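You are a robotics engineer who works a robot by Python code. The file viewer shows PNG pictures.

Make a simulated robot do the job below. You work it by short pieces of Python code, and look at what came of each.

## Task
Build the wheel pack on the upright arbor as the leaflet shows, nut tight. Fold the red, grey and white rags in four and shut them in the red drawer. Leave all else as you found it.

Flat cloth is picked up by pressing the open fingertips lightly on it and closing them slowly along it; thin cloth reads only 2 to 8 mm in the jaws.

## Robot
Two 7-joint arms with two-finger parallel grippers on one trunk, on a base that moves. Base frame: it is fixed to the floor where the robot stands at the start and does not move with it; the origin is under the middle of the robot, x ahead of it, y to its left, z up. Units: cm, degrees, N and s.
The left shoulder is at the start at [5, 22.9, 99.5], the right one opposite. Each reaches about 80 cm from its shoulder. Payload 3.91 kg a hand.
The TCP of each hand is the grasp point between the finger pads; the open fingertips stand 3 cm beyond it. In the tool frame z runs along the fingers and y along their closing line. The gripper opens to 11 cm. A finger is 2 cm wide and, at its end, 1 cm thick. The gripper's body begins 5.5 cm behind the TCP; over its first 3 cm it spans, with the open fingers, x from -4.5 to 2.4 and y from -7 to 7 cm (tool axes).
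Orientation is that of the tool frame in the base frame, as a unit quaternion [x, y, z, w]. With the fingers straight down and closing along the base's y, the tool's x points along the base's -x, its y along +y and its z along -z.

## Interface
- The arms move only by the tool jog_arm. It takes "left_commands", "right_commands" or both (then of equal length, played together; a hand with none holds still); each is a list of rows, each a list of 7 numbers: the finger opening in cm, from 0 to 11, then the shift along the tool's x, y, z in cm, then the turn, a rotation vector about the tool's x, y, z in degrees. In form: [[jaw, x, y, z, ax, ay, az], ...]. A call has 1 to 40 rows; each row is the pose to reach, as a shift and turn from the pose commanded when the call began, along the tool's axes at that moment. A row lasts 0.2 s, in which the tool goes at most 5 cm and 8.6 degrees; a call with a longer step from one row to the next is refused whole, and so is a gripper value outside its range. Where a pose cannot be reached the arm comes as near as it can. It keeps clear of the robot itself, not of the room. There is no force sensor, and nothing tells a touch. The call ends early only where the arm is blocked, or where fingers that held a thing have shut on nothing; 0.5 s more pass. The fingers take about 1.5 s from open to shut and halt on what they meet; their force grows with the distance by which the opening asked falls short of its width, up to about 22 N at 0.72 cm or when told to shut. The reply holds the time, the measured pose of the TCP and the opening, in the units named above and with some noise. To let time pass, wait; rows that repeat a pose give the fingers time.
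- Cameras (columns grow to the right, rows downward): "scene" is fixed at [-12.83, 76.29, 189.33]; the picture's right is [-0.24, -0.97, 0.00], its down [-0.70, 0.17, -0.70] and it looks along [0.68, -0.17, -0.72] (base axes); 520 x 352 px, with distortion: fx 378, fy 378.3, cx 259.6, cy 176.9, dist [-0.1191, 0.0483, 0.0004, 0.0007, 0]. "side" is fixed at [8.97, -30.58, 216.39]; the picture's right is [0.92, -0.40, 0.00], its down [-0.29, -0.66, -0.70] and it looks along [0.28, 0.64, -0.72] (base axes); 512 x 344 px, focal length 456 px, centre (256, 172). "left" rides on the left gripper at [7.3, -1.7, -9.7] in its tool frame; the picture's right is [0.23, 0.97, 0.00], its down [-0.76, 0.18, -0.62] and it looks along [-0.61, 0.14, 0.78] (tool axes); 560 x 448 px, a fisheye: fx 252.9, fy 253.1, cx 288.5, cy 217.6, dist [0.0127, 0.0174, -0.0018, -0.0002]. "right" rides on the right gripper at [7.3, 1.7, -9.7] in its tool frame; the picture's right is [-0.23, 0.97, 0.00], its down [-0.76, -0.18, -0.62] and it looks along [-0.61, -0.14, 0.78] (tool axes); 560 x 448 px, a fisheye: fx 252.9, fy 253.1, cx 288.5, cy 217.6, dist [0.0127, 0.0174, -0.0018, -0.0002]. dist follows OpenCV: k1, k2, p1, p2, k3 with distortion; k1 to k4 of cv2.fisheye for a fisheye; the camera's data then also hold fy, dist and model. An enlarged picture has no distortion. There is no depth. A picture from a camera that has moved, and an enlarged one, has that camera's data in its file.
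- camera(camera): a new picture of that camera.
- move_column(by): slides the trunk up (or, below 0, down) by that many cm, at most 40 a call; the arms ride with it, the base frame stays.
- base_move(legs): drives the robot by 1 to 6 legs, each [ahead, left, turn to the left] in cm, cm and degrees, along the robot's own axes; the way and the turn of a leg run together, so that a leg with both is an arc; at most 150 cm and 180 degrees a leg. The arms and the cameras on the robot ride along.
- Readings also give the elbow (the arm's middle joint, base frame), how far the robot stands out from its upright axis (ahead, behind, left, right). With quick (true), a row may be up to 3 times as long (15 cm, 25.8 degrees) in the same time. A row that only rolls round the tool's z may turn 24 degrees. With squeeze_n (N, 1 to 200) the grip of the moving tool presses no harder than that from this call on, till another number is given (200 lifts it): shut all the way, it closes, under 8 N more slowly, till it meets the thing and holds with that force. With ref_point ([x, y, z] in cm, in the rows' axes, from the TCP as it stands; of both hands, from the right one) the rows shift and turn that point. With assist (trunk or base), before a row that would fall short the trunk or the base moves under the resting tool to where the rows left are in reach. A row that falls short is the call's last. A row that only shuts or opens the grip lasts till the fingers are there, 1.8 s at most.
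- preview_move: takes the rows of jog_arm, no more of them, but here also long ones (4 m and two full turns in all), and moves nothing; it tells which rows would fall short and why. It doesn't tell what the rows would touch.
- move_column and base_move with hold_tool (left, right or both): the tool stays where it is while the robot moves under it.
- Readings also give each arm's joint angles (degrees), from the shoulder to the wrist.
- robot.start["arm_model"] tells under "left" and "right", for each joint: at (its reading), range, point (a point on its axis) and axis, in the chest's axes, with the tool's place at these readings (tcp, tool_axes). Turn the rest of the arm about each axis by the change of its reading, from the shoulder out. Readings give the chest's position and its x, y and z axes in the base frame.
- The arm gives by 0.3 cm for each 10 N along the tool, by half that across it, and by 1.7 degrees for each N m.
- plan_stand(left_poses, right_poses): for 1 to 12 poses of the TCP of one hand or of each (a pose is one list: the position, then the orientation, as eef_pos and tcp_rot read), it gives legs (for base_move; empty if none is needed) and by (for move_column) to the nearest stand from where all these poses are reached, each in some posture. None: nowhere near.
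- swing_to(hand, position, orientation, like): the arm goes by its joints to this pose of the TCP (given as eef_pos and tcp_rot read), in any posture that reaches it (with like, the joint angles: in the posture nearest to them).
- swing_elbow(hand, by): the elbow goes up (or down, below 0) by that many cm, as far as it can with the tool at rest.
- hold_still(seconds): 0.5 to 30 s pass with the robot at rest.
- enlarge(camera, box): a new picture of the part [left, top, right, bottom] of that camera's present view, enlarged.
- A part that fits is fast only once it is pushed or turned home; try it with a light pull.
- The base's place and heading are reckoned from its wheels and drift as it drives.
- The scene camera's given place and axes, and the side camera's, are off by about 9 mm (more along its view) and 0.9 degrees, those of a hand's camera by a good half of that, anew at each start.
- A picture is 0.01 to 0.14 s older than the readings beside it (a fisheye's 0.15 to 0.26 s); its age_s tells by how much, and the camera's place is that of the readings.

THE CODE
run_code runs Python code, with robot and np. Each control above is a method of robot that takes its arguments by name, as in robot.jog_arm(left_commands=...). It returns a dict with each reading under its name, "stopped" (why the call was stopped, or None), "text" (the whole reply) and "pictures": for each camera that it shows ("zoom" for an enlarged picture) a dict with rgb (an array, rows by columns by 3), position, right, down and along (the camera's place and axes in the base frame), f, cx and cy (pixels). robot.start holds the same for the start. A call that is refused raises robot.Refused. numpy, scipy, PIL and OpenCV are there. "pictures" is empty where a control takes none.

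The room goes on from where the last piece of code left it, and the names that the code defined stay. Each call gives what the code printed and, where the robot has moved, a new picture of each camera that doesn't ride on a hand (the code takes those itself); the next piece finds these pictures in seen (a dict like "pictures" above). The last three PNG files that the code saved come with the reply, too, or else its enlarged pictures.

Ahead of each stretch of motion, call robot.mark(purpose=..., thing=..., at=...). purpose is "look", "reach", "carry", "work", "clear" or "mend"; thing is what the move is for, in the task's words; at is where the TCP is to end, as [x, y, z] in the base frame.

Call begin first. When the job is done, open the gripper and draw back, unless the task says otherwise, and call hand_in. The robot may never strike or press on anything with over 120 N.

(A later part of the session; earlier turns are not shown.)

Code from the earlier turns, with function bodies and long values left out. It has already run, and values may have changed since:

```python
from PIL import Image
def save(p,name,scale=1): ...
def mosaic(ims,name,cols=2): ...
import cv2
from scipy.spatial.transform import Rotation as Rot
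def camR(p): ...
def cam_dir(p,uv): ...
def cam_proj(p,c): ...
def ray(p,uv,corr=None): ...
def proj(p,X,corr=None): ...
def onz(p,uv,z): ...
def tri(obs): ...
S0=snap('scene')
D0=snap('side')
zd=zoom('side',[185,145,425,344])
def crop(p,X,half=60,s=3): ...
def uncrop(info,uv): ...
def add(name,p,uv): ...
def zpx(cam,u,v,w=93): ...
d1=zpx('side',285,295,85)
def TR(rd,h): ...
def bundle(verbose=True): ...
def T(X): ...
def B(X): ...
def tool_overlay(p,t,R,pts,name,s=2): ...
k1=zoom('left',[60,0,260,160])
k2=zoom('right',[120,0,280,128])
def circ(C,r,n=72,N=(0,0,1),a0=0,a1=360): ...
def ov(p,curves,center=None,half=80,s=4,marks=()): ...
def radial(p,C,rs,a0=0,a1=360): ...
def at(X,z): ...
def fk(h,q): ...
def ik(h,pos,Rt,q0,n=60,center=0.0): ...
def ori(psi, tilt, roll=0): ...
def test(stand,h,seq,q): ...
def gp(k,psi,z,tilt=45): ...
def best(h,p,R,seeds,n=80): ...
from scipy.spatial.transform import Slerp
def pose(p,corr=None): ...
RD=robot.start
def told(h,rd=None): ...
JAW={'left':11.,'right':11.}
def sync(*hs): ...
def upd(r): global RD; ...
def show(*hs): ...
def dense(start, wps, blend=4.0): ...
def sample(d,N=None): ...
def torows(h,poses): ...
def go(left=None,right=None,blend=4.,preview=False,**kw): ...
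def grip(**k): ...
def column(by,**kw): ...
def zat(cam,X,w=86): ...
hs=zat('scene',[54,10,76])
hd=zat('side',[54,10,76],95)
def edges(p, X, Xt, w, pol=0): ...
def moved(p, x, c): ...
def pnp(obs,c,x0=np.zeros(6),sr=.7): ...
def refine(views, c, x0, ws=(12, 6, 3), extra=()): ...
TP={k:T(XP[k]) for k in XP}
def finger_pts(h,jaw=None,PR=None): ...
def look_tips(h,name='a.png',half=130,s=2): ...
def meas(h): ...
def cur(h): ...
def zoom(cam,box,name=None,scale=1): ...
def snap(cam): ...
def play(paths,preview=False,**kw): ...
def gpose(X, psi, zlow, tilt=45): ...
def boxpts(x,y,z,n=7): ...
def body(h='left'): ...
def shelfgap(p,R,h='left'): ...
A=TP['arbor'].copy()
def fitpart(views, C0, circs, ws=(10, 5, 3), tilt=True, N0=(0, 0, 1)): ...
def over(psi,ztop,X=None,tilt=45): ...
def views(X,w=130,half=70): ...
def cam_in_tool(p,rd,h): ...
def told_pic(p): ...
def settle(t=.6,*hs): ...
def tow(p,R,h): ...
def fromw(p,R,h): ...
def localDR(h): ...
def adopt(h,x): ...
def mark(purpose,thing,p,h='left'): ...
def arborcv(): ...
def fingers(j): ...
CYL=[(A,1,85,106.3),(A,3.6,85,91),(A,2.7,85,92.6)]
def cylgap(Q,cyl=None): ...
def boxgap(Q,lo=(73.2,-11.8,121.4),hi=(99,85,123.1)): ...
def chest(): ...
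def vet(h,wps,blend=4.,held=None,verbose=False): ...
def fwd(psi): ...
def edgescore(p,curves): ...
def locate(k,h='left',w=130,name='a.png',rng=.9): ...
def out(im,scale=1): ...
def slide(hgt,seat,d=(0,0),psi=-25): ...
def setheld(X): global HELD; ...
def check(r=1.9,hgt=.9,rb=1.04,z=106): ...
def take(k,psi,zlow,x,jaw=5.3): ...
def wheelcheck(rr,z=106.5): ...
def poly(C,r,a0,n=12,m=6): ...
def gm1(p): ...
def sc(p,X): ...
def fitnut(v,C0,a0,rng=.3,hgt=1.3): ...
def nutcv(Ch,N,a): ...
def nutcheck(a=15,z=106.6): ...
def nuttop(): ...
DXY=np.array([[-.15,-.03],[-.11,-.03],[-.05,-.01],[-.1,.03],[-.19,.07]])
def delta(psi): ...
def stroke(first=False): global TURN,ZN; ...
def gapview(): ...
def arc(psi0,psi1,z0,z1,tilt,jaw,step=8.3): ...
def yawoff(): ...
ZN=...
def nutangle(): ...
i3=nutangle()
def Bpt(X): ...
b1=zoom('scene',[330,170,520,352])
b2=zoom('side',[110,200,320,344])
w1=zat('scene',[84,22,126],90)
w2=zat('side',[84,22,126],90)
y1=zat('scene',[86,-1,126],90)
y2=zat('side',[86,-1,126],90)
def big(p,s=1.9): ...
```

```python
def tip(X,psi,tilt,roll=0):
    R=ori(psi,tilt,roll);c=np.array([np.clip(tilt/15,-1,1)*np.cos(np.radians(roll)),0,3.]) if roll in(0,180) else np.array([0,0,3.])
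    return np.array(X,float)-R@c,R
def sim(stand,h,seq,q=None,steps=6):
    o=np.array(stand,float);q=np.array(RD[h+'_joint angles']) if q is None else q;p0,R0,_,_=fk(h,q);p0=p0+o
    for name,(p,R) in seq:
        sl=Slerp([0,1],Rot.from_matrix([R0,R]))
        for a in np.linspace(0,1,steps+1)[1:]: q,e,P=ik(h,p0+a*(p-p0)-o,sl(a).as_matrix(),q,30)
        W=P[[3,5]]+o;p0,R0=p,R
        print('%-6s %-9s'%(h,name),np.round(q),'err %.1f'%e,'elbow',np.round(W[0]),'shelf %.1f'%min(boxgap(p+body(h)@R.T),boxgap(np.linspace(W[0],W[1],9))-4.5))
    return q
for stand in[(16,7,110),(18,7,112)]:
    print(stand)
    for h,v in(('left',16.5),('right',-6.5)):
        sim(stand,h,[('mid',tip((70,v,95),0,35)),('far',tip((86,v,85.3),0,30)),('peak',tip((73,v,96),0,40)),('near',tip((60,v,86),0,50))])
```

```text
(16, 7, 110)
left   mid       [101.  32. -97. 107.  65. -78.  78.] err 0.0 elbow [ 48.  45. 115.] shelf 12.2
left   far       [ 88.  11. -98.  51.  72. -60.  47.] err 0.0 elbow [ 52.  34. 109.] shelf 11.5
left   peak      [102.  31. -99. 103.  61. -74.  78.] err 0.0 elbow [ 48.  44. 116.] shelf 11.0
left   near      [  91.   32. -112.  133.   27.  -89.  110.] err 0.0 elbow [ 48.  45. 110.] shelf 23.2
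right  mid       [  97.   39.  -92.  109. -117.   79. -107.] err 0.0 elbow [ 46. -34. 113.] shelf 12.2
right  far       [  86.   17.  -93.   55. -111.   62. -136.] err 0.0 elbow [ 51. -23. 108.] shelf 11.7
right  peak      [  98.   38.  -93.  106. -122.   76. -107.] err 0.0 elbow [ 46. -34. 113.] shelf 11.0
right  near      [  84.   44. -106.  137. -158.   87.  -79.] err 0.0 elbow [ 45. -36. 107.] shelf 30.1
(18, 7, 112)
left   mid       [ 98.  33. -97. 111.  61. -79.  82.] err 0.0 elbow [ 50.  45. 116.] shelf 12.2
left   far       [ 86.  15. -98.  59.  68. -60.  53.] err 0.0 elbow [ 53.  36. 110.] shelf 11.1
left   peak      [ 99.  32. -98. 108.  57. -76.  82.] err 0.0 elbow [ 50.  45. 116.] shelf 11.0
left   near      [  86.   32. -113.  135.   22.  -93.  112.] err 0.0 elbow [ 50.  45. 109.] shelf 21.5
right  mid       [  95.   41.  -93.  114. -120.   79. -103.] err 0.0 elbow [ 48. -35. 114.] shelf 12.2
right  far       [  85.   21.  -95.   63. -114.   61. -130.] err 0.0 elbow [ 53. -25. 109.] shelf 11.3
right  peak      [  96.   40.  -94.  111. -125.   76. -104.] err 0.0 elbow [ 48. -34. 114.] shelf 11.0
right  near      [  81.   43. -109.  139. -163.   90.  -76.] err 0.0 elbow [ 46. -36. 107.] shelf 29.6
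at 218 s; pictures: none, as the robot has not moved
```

```python
qr=np.array(RD['right_joint angles']);qf=qr+[0,0,0,0,180,0,180];qf[5]*=-1
print(fk('right',qr)[0],fk('right',qf)[0],qf)
for q in(qr,qf):
    print('---')
    q1=sim((16,7,110),'right',[('mid',tip((70,-6.5,95),0,35)),('near',tip((60,-6.5,86),0,50)),('handle',tip((54,8,73.5),30,45)),('open',tip((35,8,73.5),30,45))],q)
    q1=sim((16,7,128),'right',[('up',tip((62,-5,125),0,45)),('shelf',tip((86,8,124),10,40)),('hang',tip((60,-5,120),0,45))],q)
    q1=sim((16,7,112),'right',[('hang',tip((58,-5,112),0,50)),('lay',tip((73,-5,100),0,45)),('far',tip((86,-5,87),0,30))],q1)
print('---')
q1=sim((16,7,110),'left',[('mid',tip((70,16.5,95),0,35)),('near',tip((60,16.5,86),0,50)),('handle',tip((54,12,73.5),-30,45)),('open',tip((35,12,73.5),-30,45))])
q1=sim((16,7,110),'left',[('mid',tip((70,16.5,95),0,35)),('near',tip((60,16.5,86),0,50)),('handle',tip((53,12,72.5),0,10)),('open',tip((34,12,72.5),0,10))])
q1=sim((16,7,128),'left',[('up',tip((62,20,125),0,45)),('shelf',tip((80,18,124),-10,40)),('hang',tip((60,17,120),0,45))])
```

```text
[ 33.01 -27.02  -6.95] [ 33.02 -27.02  -6.94] [ 106.6   69.7  -82.4  127.3  108.9 -104.2   60.6]
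---
right  mid       [  97.   39.  -92.  109. -117.   79. -107.] err 0.0 elbow [ 46. -34. 113.] shelf 12.2
right  near      [  84.   44. -106.  137. -158.   87.  -79.] err 0.0 elbow [ 44. -36. 107.] shelf 30.1
right  handle    [  92.    9. -137.  122. -163.   65.  -58.] err 2.8 elbow [ 52. -19. 109.] shelf 21.1
right  open      [  80.  -22. -146.  137. -163.  104.  -33.] err 0.0 elbow [ 49.  -3. 104.] shelf 25.9
right  up        [ 112.   41.  -84.  126. -110.   92.  -96.] err 0.0 elbow [ 44. -35. 137.] shelf 18.0
right  shelf     [ 103.    1.  -86.   46. -107.   70. -142.] err 0.0 elbow [ 51. -14. 135.] shelf 4.5
right  hang      [ 108.   42.  -89.  134. -116.   91.  -89.] err 0.0 elbow [ 44. -35. 136.] shelf 17.6
right  hang      [ 117.   41.  -81.  133. -107.   97.  -90.] err 0.0 elbow [ 43. -35. 123.] shelf 18.9
right  lay       [ 100.   37.  -94.  108. -125.   76. -103.] err 0.0 elbow [ 47. -33. 116.] shelf 10.0
right  far       [  87.   15.  -95.   54. -110.   61. -134.] err 0.0 elbow [ 51. -22. 110.] shelf 9.9
---
right  mid       [ 97.  39. -92. 109.  63. -79.  73.] err 0.0 elbow [ 46. -34. 113.] shelf 12.2
right  near      [  84.   44. -106.  137.   22.  -87.  101.] err 0.0 elbow [ 44. -36. 107.] shelf 30.1
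right  handle    [  71.   24. -117.  122.    8.  -69.   94.] err 0.0 elbow [ 48. -27. 100.] shelf 31.7
right  open      [  51.   10. -129.  137.  -11. -106.  102.] err 0.0 elbow [ 44. -20.  90.] shelf 39.1
right  up        [112.  41. -84. 126.  70. -92.  84.] err 0.0 elbow [ 44. -35. 137.] shelf 18.0
right  shelf     [103.   1. -86.  46.  73. -70.  38.] err 0.0 elbow [ 51. -14. 135.] shelf 4.5
right  hang      [108.  42. -89. 134.  64. -91.  91.] err 0.0 elbow [ 44. -35. 136.] shelf 17.6
right  hang      [117.  41. -81. 133.  73. -97.  90.] err 0.0 elbow [ 43. -35. 123.] shelf 18.9
right  lay       [100.  37. -94. 108.  55. -76.  77.] err 0.0 elbow [ 47. -33. 116.] shelf 10.0
right  far       [ 87.  15. -95.  54.  70. -61.  46.] err 0.0 elbow [ 51. -22. 110.] shelf 9.9
---
left   mid       [101.  32. -97. 107.  65. -78.  78.] err 0.0 elbow [ 48.  45. 115.] shelf 12.2
left   near      [  90.   33. -111.  133.   27.  -89.  110.] err 0.0 elbow [ 48.  45. 109.] shelf 23.3
left   handle    [  80.   32. -128.  128.    3.  -63.  101.] err 0.0 elbow [ 47.  45. 104.] shelf 26.6
left   open      [  55.   21. -138.  143.  -20. -103.  104.] err 0.5 elbow [44. 40. 92.] shelf 36.7
left   mid       [101.  32. -97. 107.  65. -78.  78.] err 0.0 elbow [ 48.  45. 115.] shelf 12.2
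left   near      [  90.   33. -111.  133.   27.  -89.  110.] err 0.0 elbow [ 48.  45. 109.] shelf 23.3
left   handle    [  78.   24. -108.  112.   60.  -74.   96.] err 0.0 elbow [ 49.  41. 103.] shelf 25.3
left   open      [  67.   15. -117.  138.   44.  -93.  130.] err 0.0 elbow [49. 36. 97.] shelf 29.8
left   up        [114.  43. -87. 127.  71. -90.  83.] err 0.0 elbow [ 43.  50. 138.] shelf 18.0
left   shelf     [106.  29. -89.  82.  74. -72.  46.] err 0.0 elbow [ 48.  43. 136.] shelf 6.5
left   hang      [110.  37. -91. 132.  64. -91.  94.] err 0.0 elbow [ 45.  47. 137.] shelf 17.6
at 218 s; pictures: none, as the robot has not moved
```

```python
CYL.append((A,1.9,104.3,106.3))
p,R=cur('left');mark('clear','nut',p-7*fwd(-56)+[0,0,1.5])
grip(left=5.4)
e=tip((67,25,99),-5,40)
path=[(p-6.5*fwd(-56)+[0,0,1.5],None,6,2.5),([64,38,107],ori(-30,55),5,4),(e[0],e[1],4.5,4)]
g=vet('left',path,4);assert g[1]>1.5 and g[2]>.15
mark('reach','red rag',tip((86,16.5,85.3),0,30)[0]);go(left=path,blend=4)
pk=[zat('side',at(A,98)),zat('scene',at(A,98))]
r=robot.base_move(legs=[[-2.4,-6.2,0]]);upd(r);sync();print(r['robot x, y, heading'],T(r['chest position']),r['stands out'])
settle(.5,'left','right')
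L2=snap('left');R2=snap('right');out(pk);out([big(L2,1.75),big(R2,1.75)])
```

```text
left t=218.6 at [ 74.34  40.88 106.8 ] off [-0.1  -0.04  0.01] rot off [ 0.1  -0.24  0.2 ] jaw 5.38 q [ 84.  72. -74.  93. 137. -45. -52.] elbow [ 35.  65. 108.]
13 rows; least gaps: hand-shelf, hand-arbor, fingers-arbor, part-arbor, arm-shelf, arm-arbor, hand-table, ik [ 7.11  7.05  0.85 99.    7.72 15.82 15.54 -0.01] end q [ 97.  43. -81. 124.  63. -89.  76.]
left t=221.7 at [ 65.79  25.09 101.97] off [-0.05 -0.01  0.03] rot off [ 0.16 -0.15  0.16] jaw 4.7 q [ 97.  43. -82. 124.  63. -89.  76.] elbow [ 47.  56. 112.]
[12.89, 12.53, 23.4] [ 16.27   6.51 108.41] [49.0, 30.0, 49.0, 58.0]
left t=223.7 at [ 63.18  18.81 101.96] off [-0.01 -0.   -0.01] rot off [ 0.04 -0.12  0.14] jaw 4.7 q [ 97.  43. -81. 124.  63. -89.  76.] elbow [ 45.  49. 112.]
right t=223.7 at [ 49.85 -20.17 102.11] off [-0.   -0.01  0.01] rot off [0. 0. 0.] jaw 10.99 q [ 107.   70.  -82.  127.  -71.  104. -119.] elbow [ 34. -45. 112.]
at 224 s; pictures: scene, side, p29.png, p30.png
```

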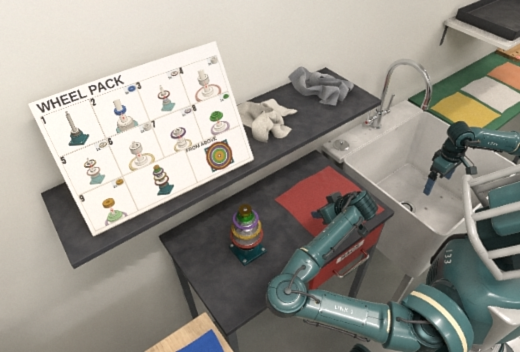

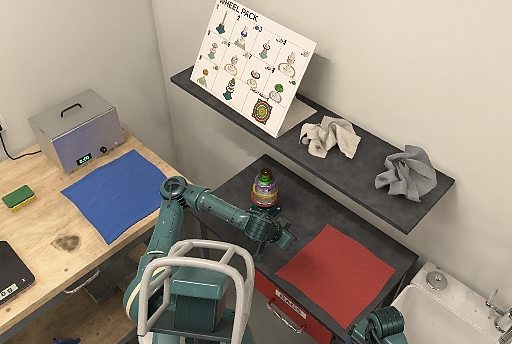

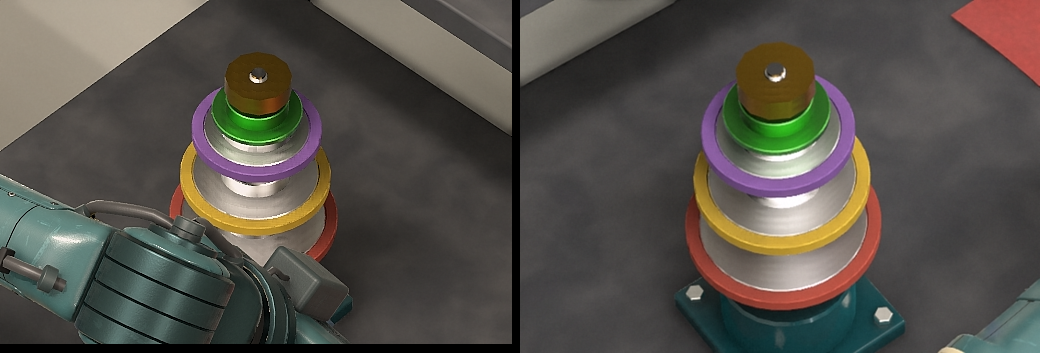

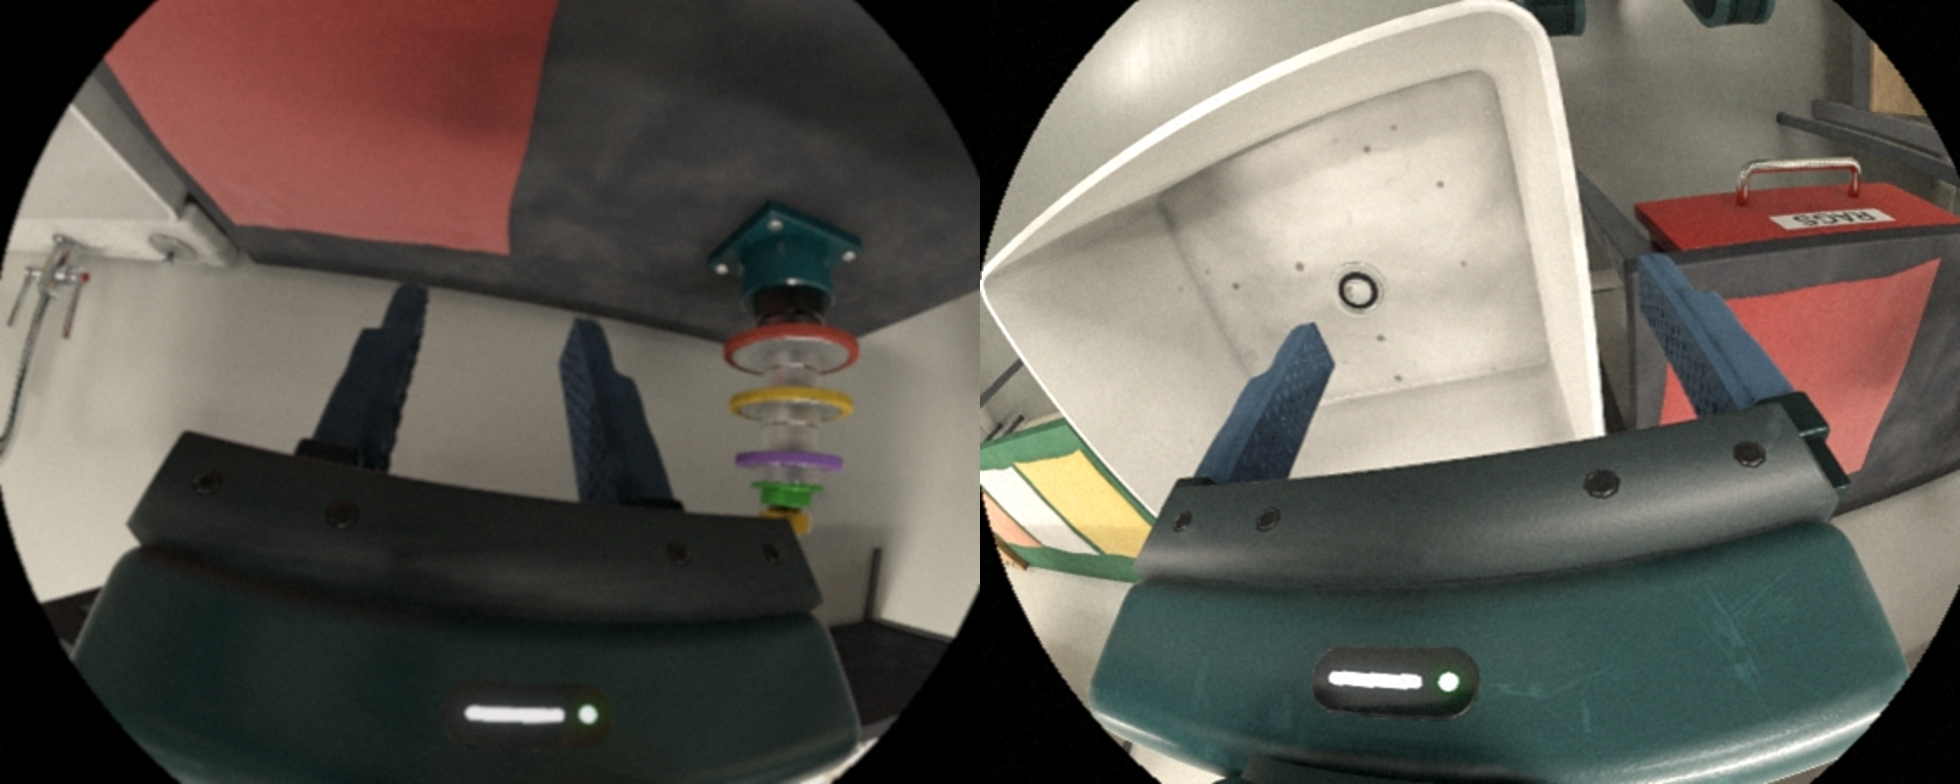

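```python
def warp(p,z,ur=(54,92),vr=(-13,25),s=20,grid=True):
    us=np.arange(ur[1],ur[0],-1/s);vs=np.arange(vr[1],vr[0],-1/s);U,V_=np.meshgrid(us,vs,indexing='ij')
    uv=proj(p,np.c_[U.ravel(),V_.ravel(),np.full(U.size,z)]).reshape(*U.shape,2).astype(np.float32)
    im=cv2.remap(p['rgb'],uv[...,0],uv[...,1],cv2.INTER_CUBIC)
    if grid:
        g=im.copy()
        for u in range(int(np.ceil(ur[0]/5)*5),int(ur[1])+1,5): y=int((ur[1]-u)*s);cv2.line(g,(0,y),(g.shape[1],y),(0,255,255),1);cv2.putText(im,str(u),(2,y-2),0,.45,(255,255,0),1)
        for v in range(int(np.ceil(vr[0]/5)*5),int(vr[1])+1,5): x=int((vr[1]-v)*s);cv2.line(g,(x,0),(x,g.shape[0]),(0,255,255),1);cv2.putText(im,str(v),(x+2,12),0,.45,(255,255,0),1)
        im=cv2.addWeighted(im,.8,g,.2,0)
    return im
def zbox(cam,ur,vr,z):
    ref={'scene':S0,'side':D0}[cam];uv=proj(ref,[[u,v,z] for u in ur for v in vr]);lo=uv.min(0);hi=uv.max(0)
    W,H={'scene':(520,352),'side':(512,344)}[cam]
    return zoom(cam,[max(lo[0],0),max(lo[1],0),min(hi[0],W),min(hi[1],H)])
def top(z=85.5,ur=(54,92),vr=(-13,25),s=20,cams=('scene','side')):
    ps=[zbox(c,ur,vr,z) for c in cams];out([warp(p,z,ur,vr,s) for p in ps]);return ps
tv=top()
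def u2(uv,s): return ((uv[0]+.5)/s-.5,(uv[1]+.5)/s-.5)
bolts={'b1':tri([(pk[1],(883-520,315)),(zd,(187,129))])[0],'b2':tri([(pk[1],(695-520,292)),(zd,(161,111))])[0]}
print(bolts)
obs=[(L2,u2((510,254),1.75),TP['ragFL'],.1),(L2,u2((234,224),1.75),TP['ragFR'],.15),(L2,u2((791,349),1.75),at(A,94.1),.2),(L2,u2((791,402),1.75),at(A,97.8),.2),(L2,u2((789,461),1.75),at(A,101.5),.2)]
xl,res=pnp(obs,meas('left')[0],sr=.3);print(xl,res)
obs=[(R2,u2((a-980,b),1.75),TP[k],.15) for k,a,b in[('ragNL',1941,258),('labBL',1882,208),('labTL',1895,220),('labBR',1768,216),('labTR',1786,231),('drBL',1889,184)]]+[(R2,u2((1357-980,290),1.75),np.zeros(3),1e6)]
xr,res=pnp(obs,meas('right')[0],sr=.3);print(xr,res)
```

```text
{'b1': array([71.82, 35.74, 86.73]), 'b2': array([74.91, 43.61, 87.35])}
[ 0.12 -0.3   0.27 -0.16 -0.    0.28] [0.36 0.5  1.   0.33 1.53]
[-0.01 -0.36 -0.42 -0.02  0.04 -0.35] [0.64 5.12 0.27 0.55 1.47 0.69 0.  ]
at 224 s; pictures: p31.png
```

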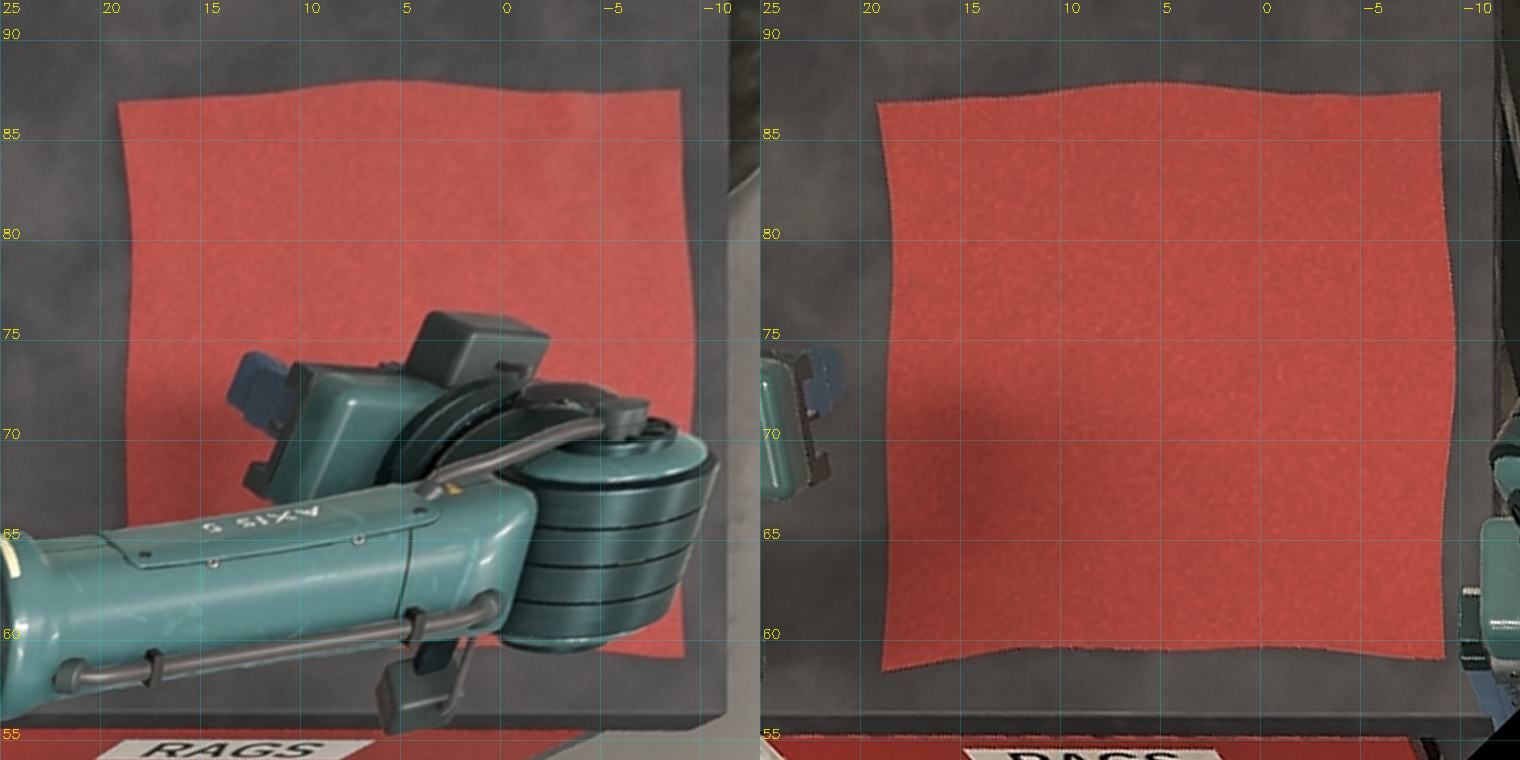

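```python
adopt('left',[.12,-.3,.35]);adopt('right',[0,-.36,-.3]);JAW['left']=4.7
PL=np.array([85.7,15.9,85.45]);PR=np.array([86.2,-5.9,85.45])
gl=tip(PL+[0,0,1.5],0,25);gr=tip(PR+[0,0,1.5],0,25)
pl=[(gl[0]+[-4,0,4],gl[1],4.2,4),(gl[0],gl[1],4.2,1.5)]
pr=[([66,-9,99],ori(-5,20),6,4),(gr[0]+[-3,0,4],gr[1],4.2,4),(gr[0],gr[1],4.2,1.5)]
vet('left',pl);vet('right',pr)
mark('reach','red rag',tip(PL,0,25)[0]);go(left=pl,right=pr);settle(.5,'left','right')
def ragline(z=85.45): 
    c=[TP['ragFL'],TP['ragFR'],[59.1,-9.2,85.4],TP['ragNL']];return [np.linspace(c[i],c[(i+1)%4],57) for i in range(4)]
hl=zat('left',PL,200);hr=zat('right',PR,200)
out([ov(hl,ragline()+finger_pts('left'),s=1),ov(hr,ragline()+finger_pts('right'),s=1)])
out(look_tips('left',half=90,s=4)+look_tips('right',half=90,s=4))
```

```text
11 rows; least gaps: hand-shelf, hand-arbor, fingers-arbor, part-arbor, arm-shelf, arm-arbor, hand-table, ik [ 5.12 12.66 13.73 99.    5.27 11.12  8.63 -0.  ] end q [ 87.  11. -86.  48.  69. -71.  40.]
15 rows; least gaps: hand-shelf, hand-arbor, fingers-arbor, part-arbor, arm-shelf, arm-arbor, hand-table, ik [ 4.03 34.5  37.17 99.    4.53 37.37  8.63 -0.02] end q [  89.   14.  -92.   50. -105.   68. -141.]
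left t=227.7 at [85.45 15.91 90.14] off [0.11 0.01 0.05] rot off [ 0.09 -0.31 -0.12] jaw 4.1 q [ 86.  11. -85.  48.  68. -71.  40.] elbow [ 52.  34. 107.]
right t=227.7 at [85.83 -5.88 90.07] off [-0.    0.02 -0.02] rot off [ 0.19  0.12 -0.19] jaw 4.27 q [  89.   14.  -91.   50. -105.   68. -140.] elbow [ 52. -22. 108.]
left t=228.2 at [85.44 15.91 90.14] off [0.1  0.01 0.05] rot off [ 0.09 -0.31 -0.12] jaw 4.1 q [ 86.  11. -85.  48.  68. -71.  40.] elbow [ 52.  34. 107.]
right t=228.2 at [85.83 -5.88 90.09] off [-0.    0.02 -0.  ] rot off [ 0.19  0.12 -0.19] jaw 4.27 q [  89.   14.  -91.   50. -105.   68. -140.] elbow [ 52. -22. 108.]
at 228 s; pictures: scene, side, p32.png, p33.png
```

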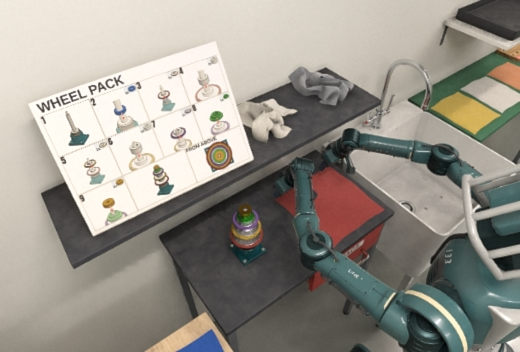

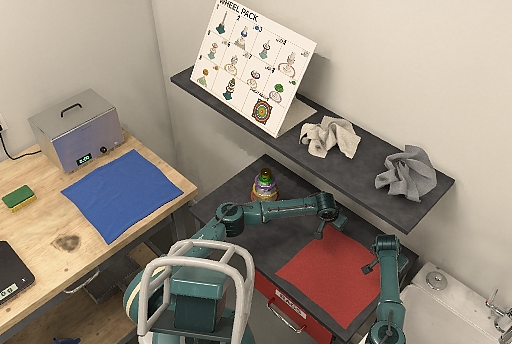

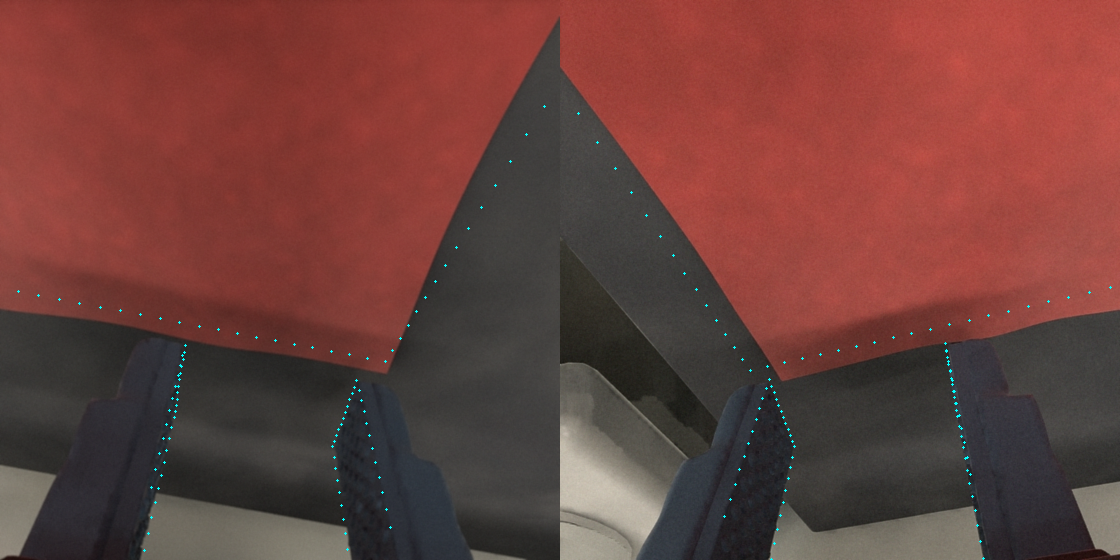

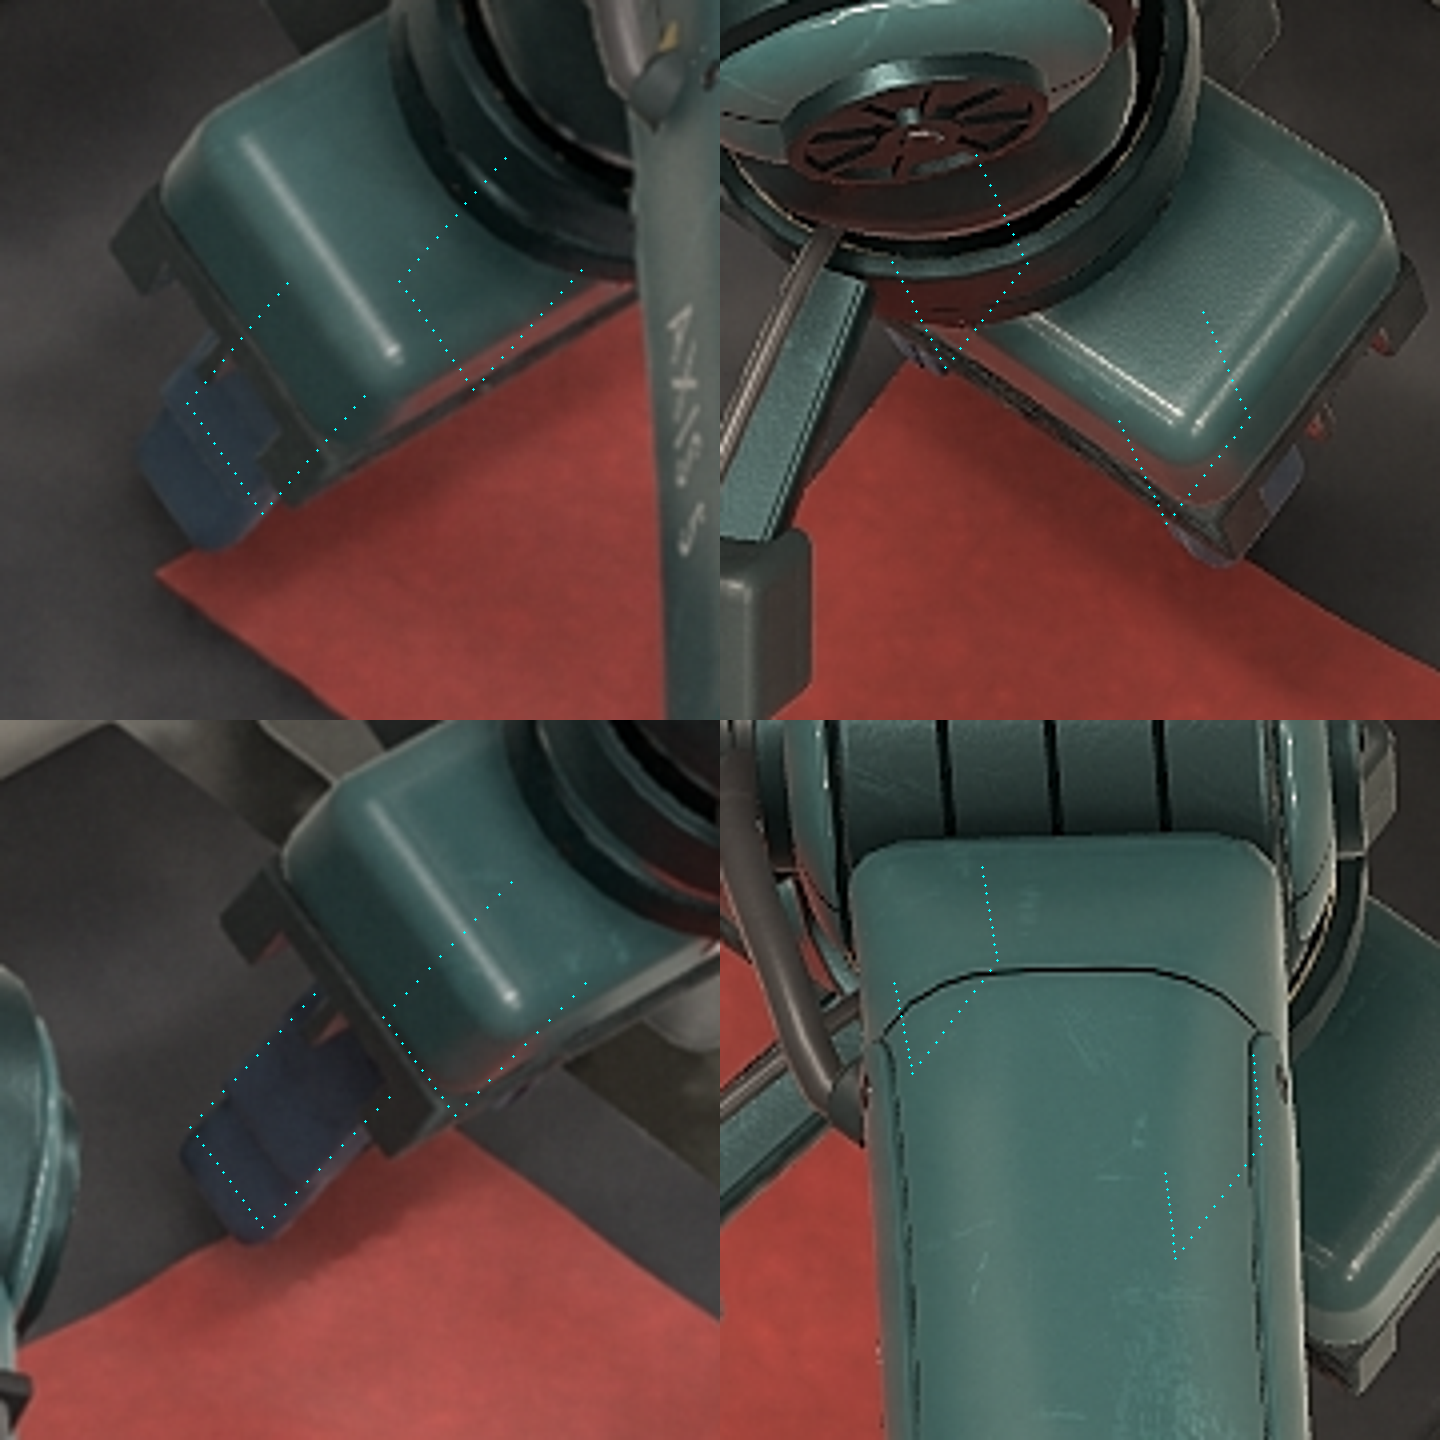

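```python
adopt('left',[-.1,0,-.22]);adopt('right',[-.1,-.55,-.25])
gl=tip(at(PL,85.25),0,25);gr=tip(at(PR,85.25),0,25)
go(left=[(gl[0]+[0,0,.7],gl[1],4.2,.8),(gl[0],gl[1],4.2,.3)],right=[(gr[0]+[0,0,.7],gr[1],4.2,.8),(gr[0],gr[1],4.2,.3)],blend=.3)
```

```text
left t=229.4 at [85.38 15.94 88.73] off [0.04 0.04 0.34] rot off [ 0.17 -0.46 -0.08] jaw 4.1 q [ 85.  10. -85.  47.  68. -70.  40.] elbow [ 52.  33. 106.]
right t=229.4 at [85.86 -5.88 88.8 ] off [0.02 0.02 0.41] rot off [ 0.36 -0.28 -0.25] jaw 3.98 q [  88.   13.  -91.   48. -106.   67. -140.] elbow [ 52. -21. 107.]
at 229 s; pictures: scene, side
```

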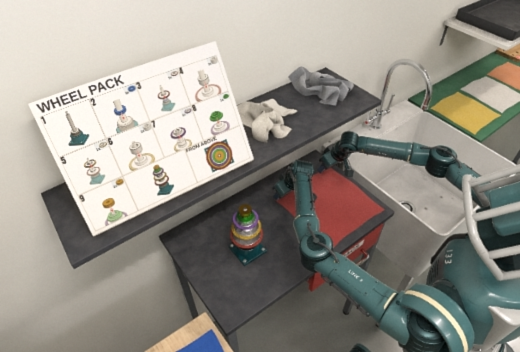

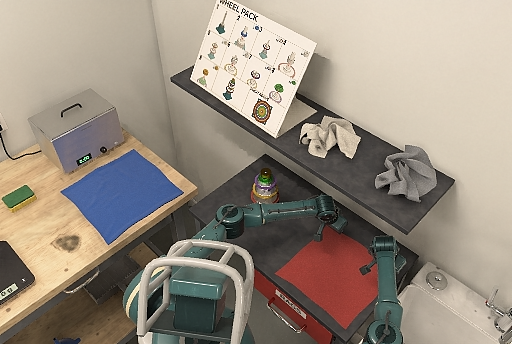

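```python
def pinchrows(h,shift,j0,press=.17,n=None):
    p,R=cur(h);pm=meas(h)[0];z=pm[2]-press;n=n or int(round(j0/.42));o=[]
    for k in range(1,n+1):
        a=k/n;o.append((np.r_[p[:2]+a*np.array(shift[:2]),z],R,j0*(1-a)))
    return o+[o[-1]]
mark('work','red rag',cur('left')[0]+[0,-1.7,0])
play({'left':pinchrows('left',(0,-1.7),4.1,n=10),'right':pinchrows('right',(0,1.7),4.0,n=10)});show('left','right')
hl=zat('left',PL,220);hr=zat('right',PR,220)
out([hl,hr,zat('side',[84,5,86],110),zat('scene',[84,5,86],110)])
```

```text
left t=232.0 at [85.44 14.34 88.74] off [0.1  0.14 0.18] rot off [-0.18 -0.25  0.05] jaw 0.26 q [ 85.   8. -85.  44.  67. -70.  40.] elbow [ 52.  32. 106.]
right t=232.0 at [85.79 -4.27 88.8 ] off [-0.05 -0.07  0.17] rot off [-0.07 -0.34  0.03] jaw 0.26 q [  88.   11.  -92.   47. -106.   67. -139.] elbow [ 52. -20. 107.]
at 232 s; pictures: scene, side, p34.png
```

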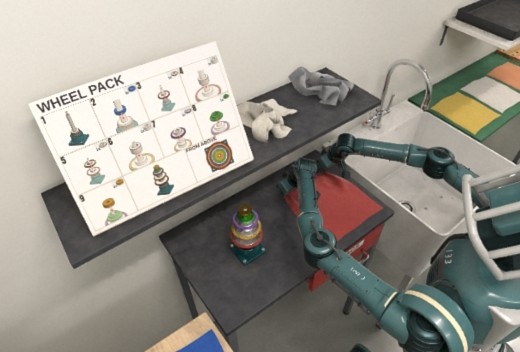

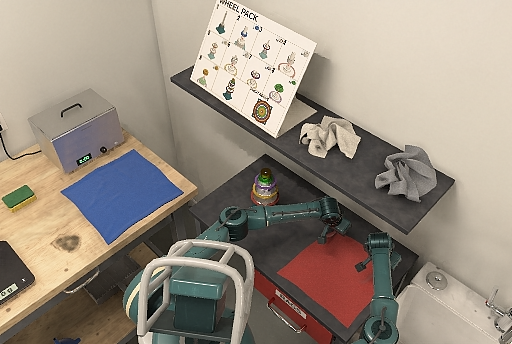

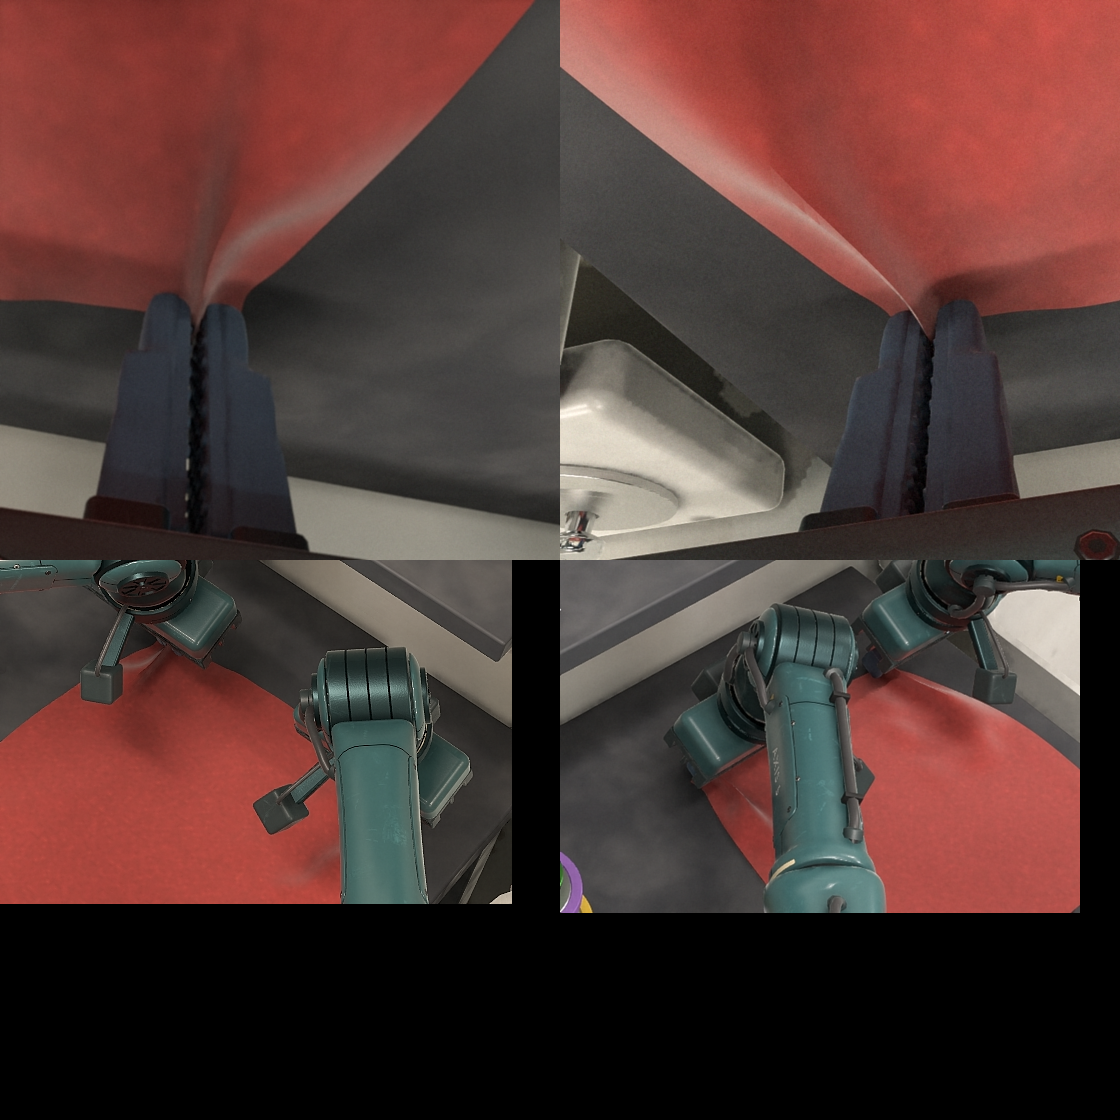

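```python
def foldpath(h,v,u0,u1,t0=25,t1=52,z0=85.6,end=1.6,peak=10.5,dv=0):
    S=[(.13,.43),(.48,1.05),(.83,.62),(1,end/peak)];o=[]
    for s,k in S:
        g=tip((u0+s*(u1-u0),v+dv*s,z0+k*peak),0,t0+(t1-t0)*s);o.append((g[0],g[1],None,2.2))
    return o
pl=foldpath('left',14.3,85.7,60.6);pr=foldpath('right',-4.3,86.2,60.9)
vet('left',pl,5);vet('right',pr,5);go(left=pl,right=pr,blend=5,preview=True)
mark('work','red rag',pl[-1][0]);go(left=pl,right=pr,blend=5);settle(.5,'left','right')
def look(X,w=130): out([big(zat('side',X,w),1.6),big(zat('scene',X,w),1.6)])
look([66,5,88]);out([big(snap('left'),1.6),big(snap('right'),1.6)])
```

```text
17 rows; least gaps: hand-shelf, hand-arbor, fingers-arbor, part-arbor, arm-shelf, arm-arbor, hand-table, ik [ 5.82 14.28 18.63 99.    6.3  12.09  2.23 -0.  ] end q [  82.   32. -100.  133.   25.  -97.  102.]
17 rows; least gaps: hand-shelf, hand-arbor, fingers-arbor, part-arbor, arm-shelf, arm-arbor, hand-table, ik [ 5.63 32.74 37.23 99.    6.13 35.59  2.23 -0.  ] end q [  90.   36. -106.  135. -153.   92.  -74.]
every row is in reach
left t=236.1 at [58.94 14.29 89.82] off [ 0.08 -0.01 -0.01] rot off [-0.01 -0.19 -0.09] jaw 0.26 q [  84.   32. -101.  133.   26.  -96.  103.] elbow [ 48.  45. 105.]
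right t=236.1 at [59.13 -4.28 89.91] off [-0.02  0.02  0.08] rot off [0.26 0.18 0.05] jaw 0.24 q [  90.   36. -106.  136. -152.   92.  -74.] elbow [ 48. -33. 108.]
left t=236.7 at [58.94 14.3  89.84] off [0.09 0.   0.01] rot off [-0.01 -0.19 -0.09] jaw 0.26 q [  84.   32. -101.  133.   26.  -96.  103.] elbow [ 48.  45. 105.]
right t=236.7 at [59.14 -4.28 89.89] off [-0.01  0.02  0.06] rot off [0.26 0.18 0.05] jaw 0.24 q [  90.   36. -106.  136. -152.   92.  -74.] elbow [ 48. -33. 108.]
at 237 s; pictures: scene, side, p35.png, p36.png
```

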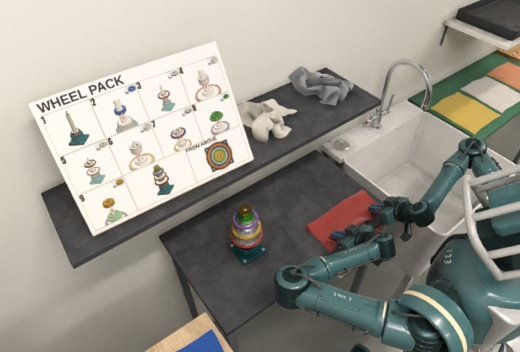

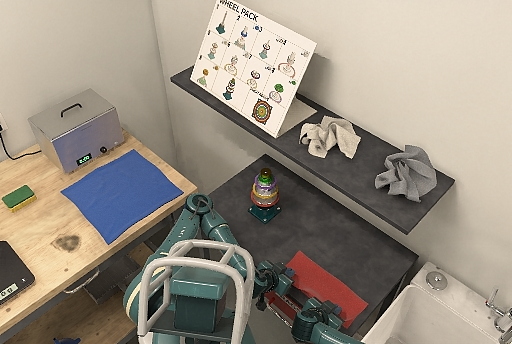

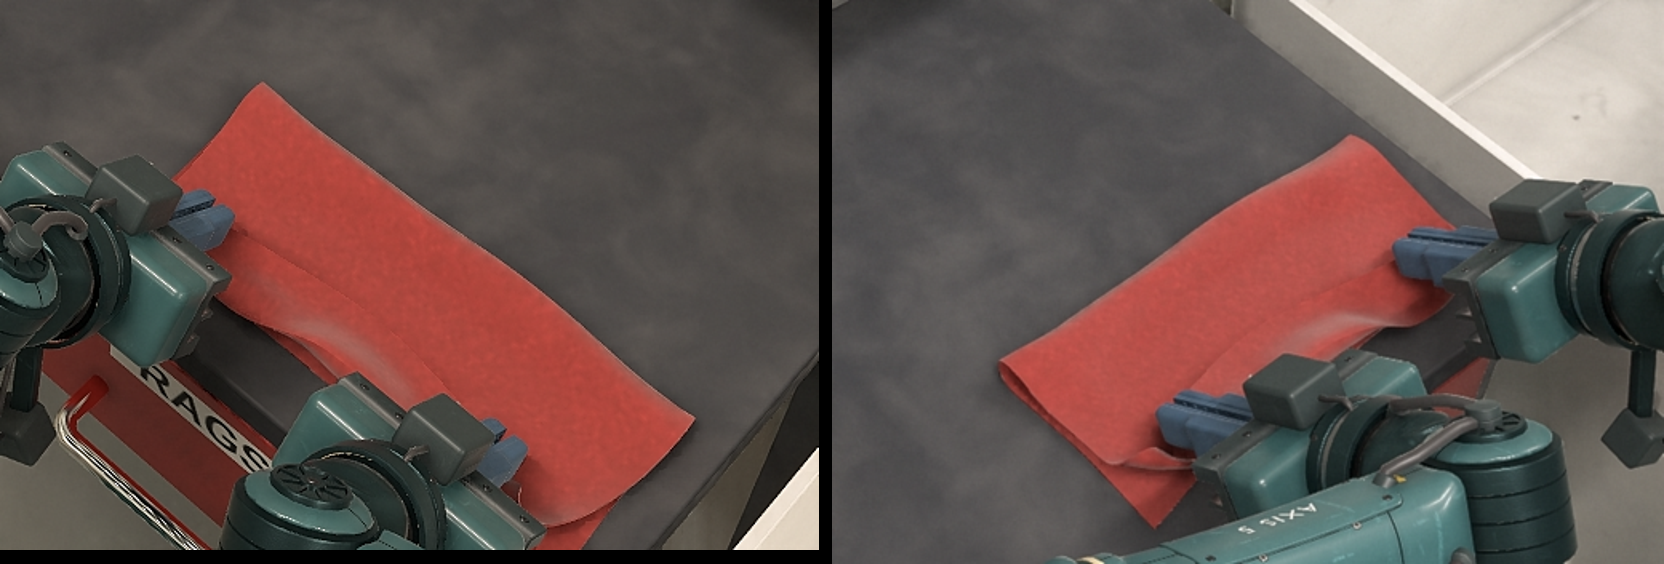

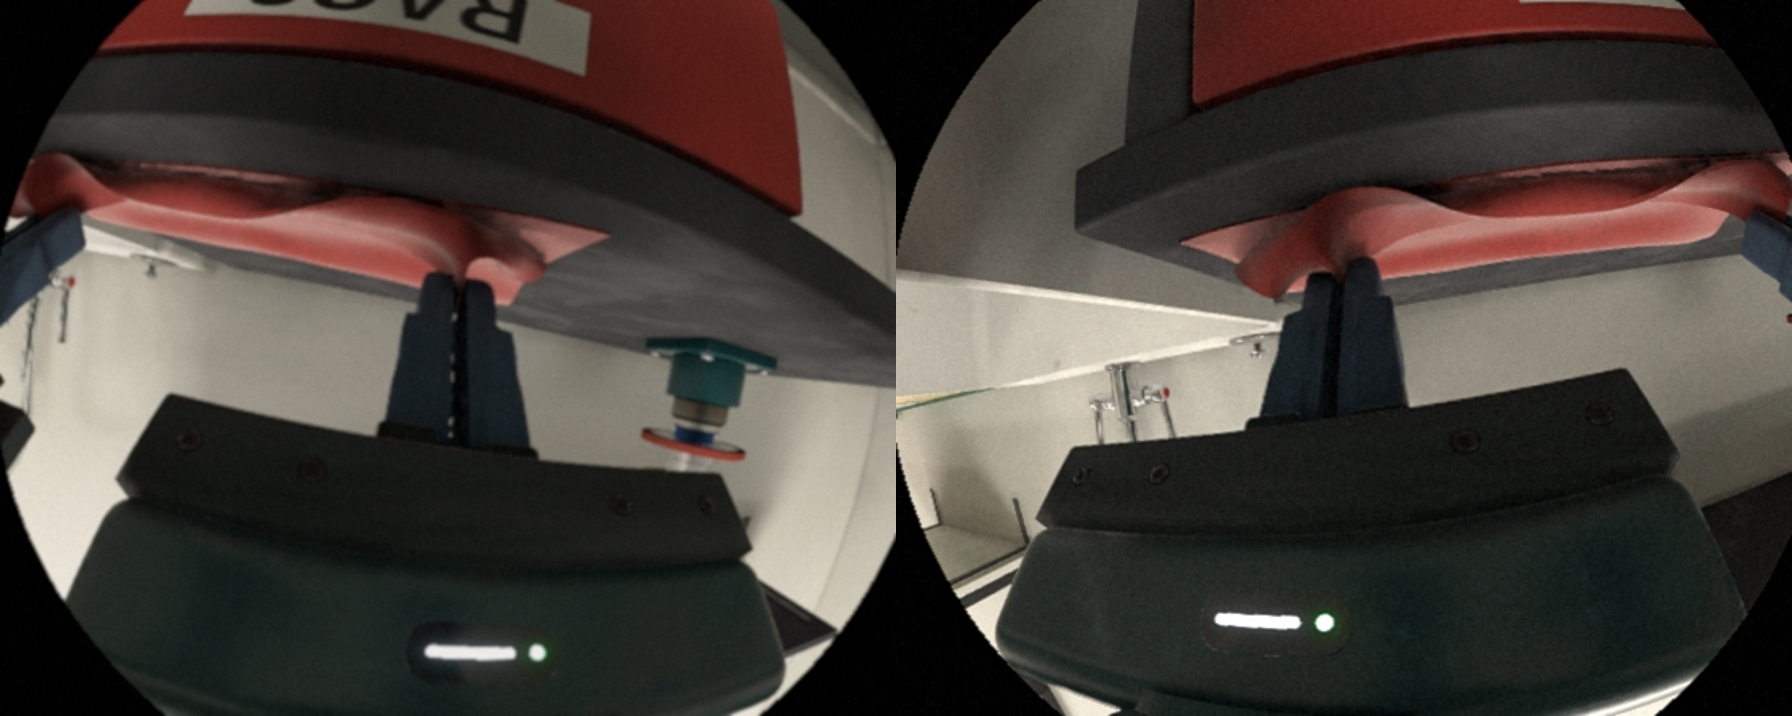

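```python
tv=top(86.3,ur=(52,80),vr=(-13,23),s=25)
```

```text
at 237 s; pictures: p37.png
```

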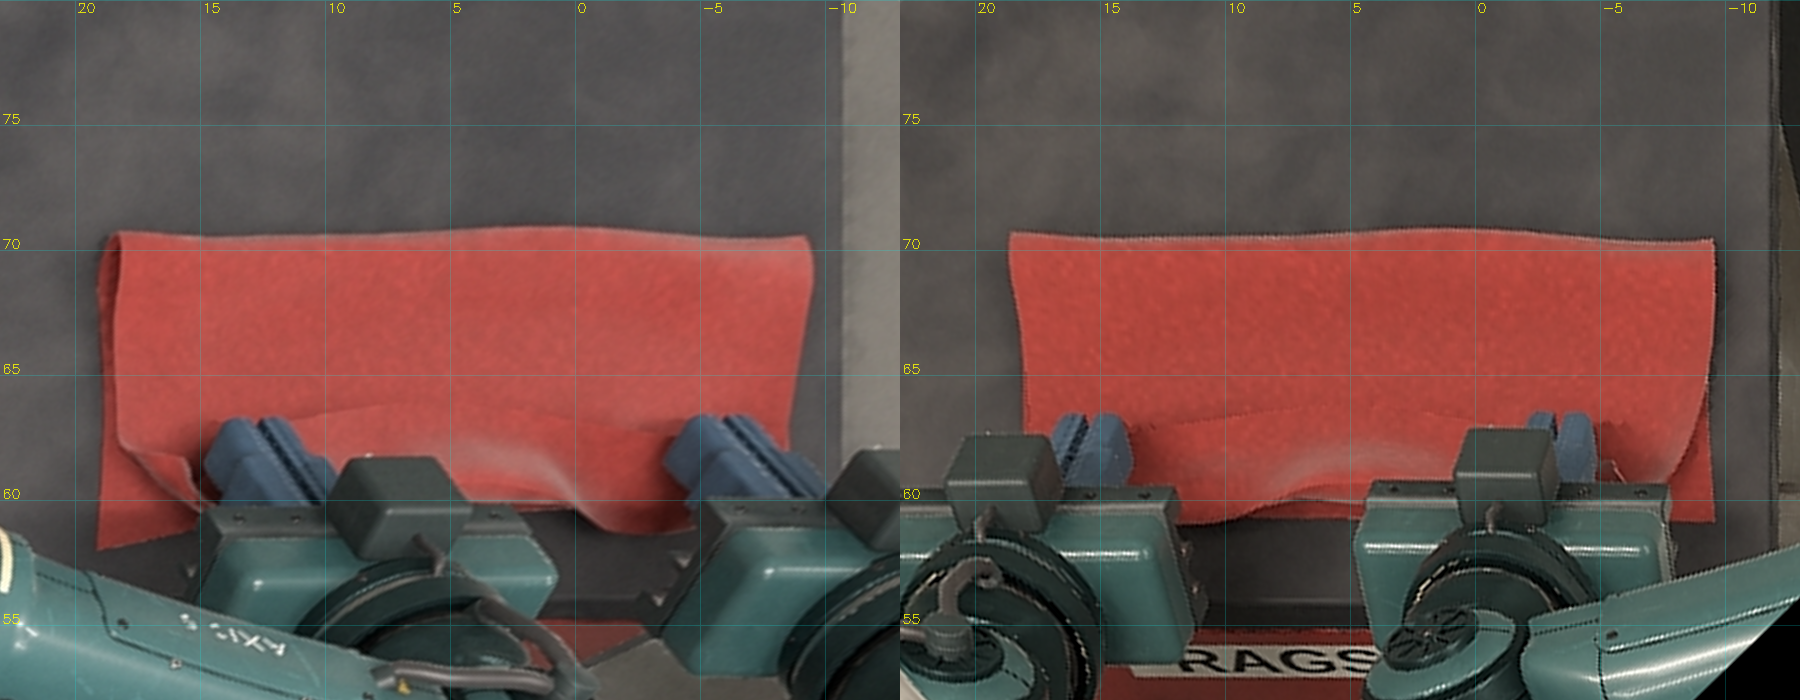

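```python
gl=tip((64.6,14.3,92.2),0,52);gr=tip((64.9,-4.3,92.2),0,52)
mark('mend','red rag',gl[0])
go(left=[(gl[0]+[-2.5,0,-1.2],gl[1],None,1.5),(gl[0],gl[1],None,1.2)],right=[(gr[0]+[-2.5,0,-1.2],gr[1],None,1.5),(gr[0],gr[1],None,1.2)],blend=2);settle(.5,'left','right')
look([66,5,88]);tv=top(86.3,ur=(52,80),vr=(-13,23),s=25)
```

```text
left t=239.0 at [62.88 14.27 94.76] off [ 0.03 -0.03 -0.07] rot off [-0.16 -0.15 -0.04] jaw 0.26 q [ 89.  33. -94. 128.  35. -92.  96.] elbow [ 48.  45. 108.]
right t=239.0 at [63.17 -4.32 94.89] off [ 0.01 -0.02  0.06] rot off [ 0.16  0.2  -0.  ] jaw 0.24 q [  96.   37. -100.  130. -142.   87.  -82.] elbow [ 47. -33. 111.]
left t=239.6 at [62.88 14.27 94.75] off [ 0.03 -0.03 -0.08] rot off [-0.16 -0.15 -0.04] jaw 0.26 q [ 89.  33. -94. 128.  35. -92.  96.] elbow [ 48.  45. 108.]
right t=239.6 at [63.16 -4.32 94.88] off [ 0.   -0.02  0.05] rot off [ 0.16  0.2  -0.  ] jaw 0.24 q [  96.   37. -100.  130. -142.   87.  -82.] elbow [ 47. -33. 111.]
at 240 s; pictures: scene, side, p38.png, p39.png
```

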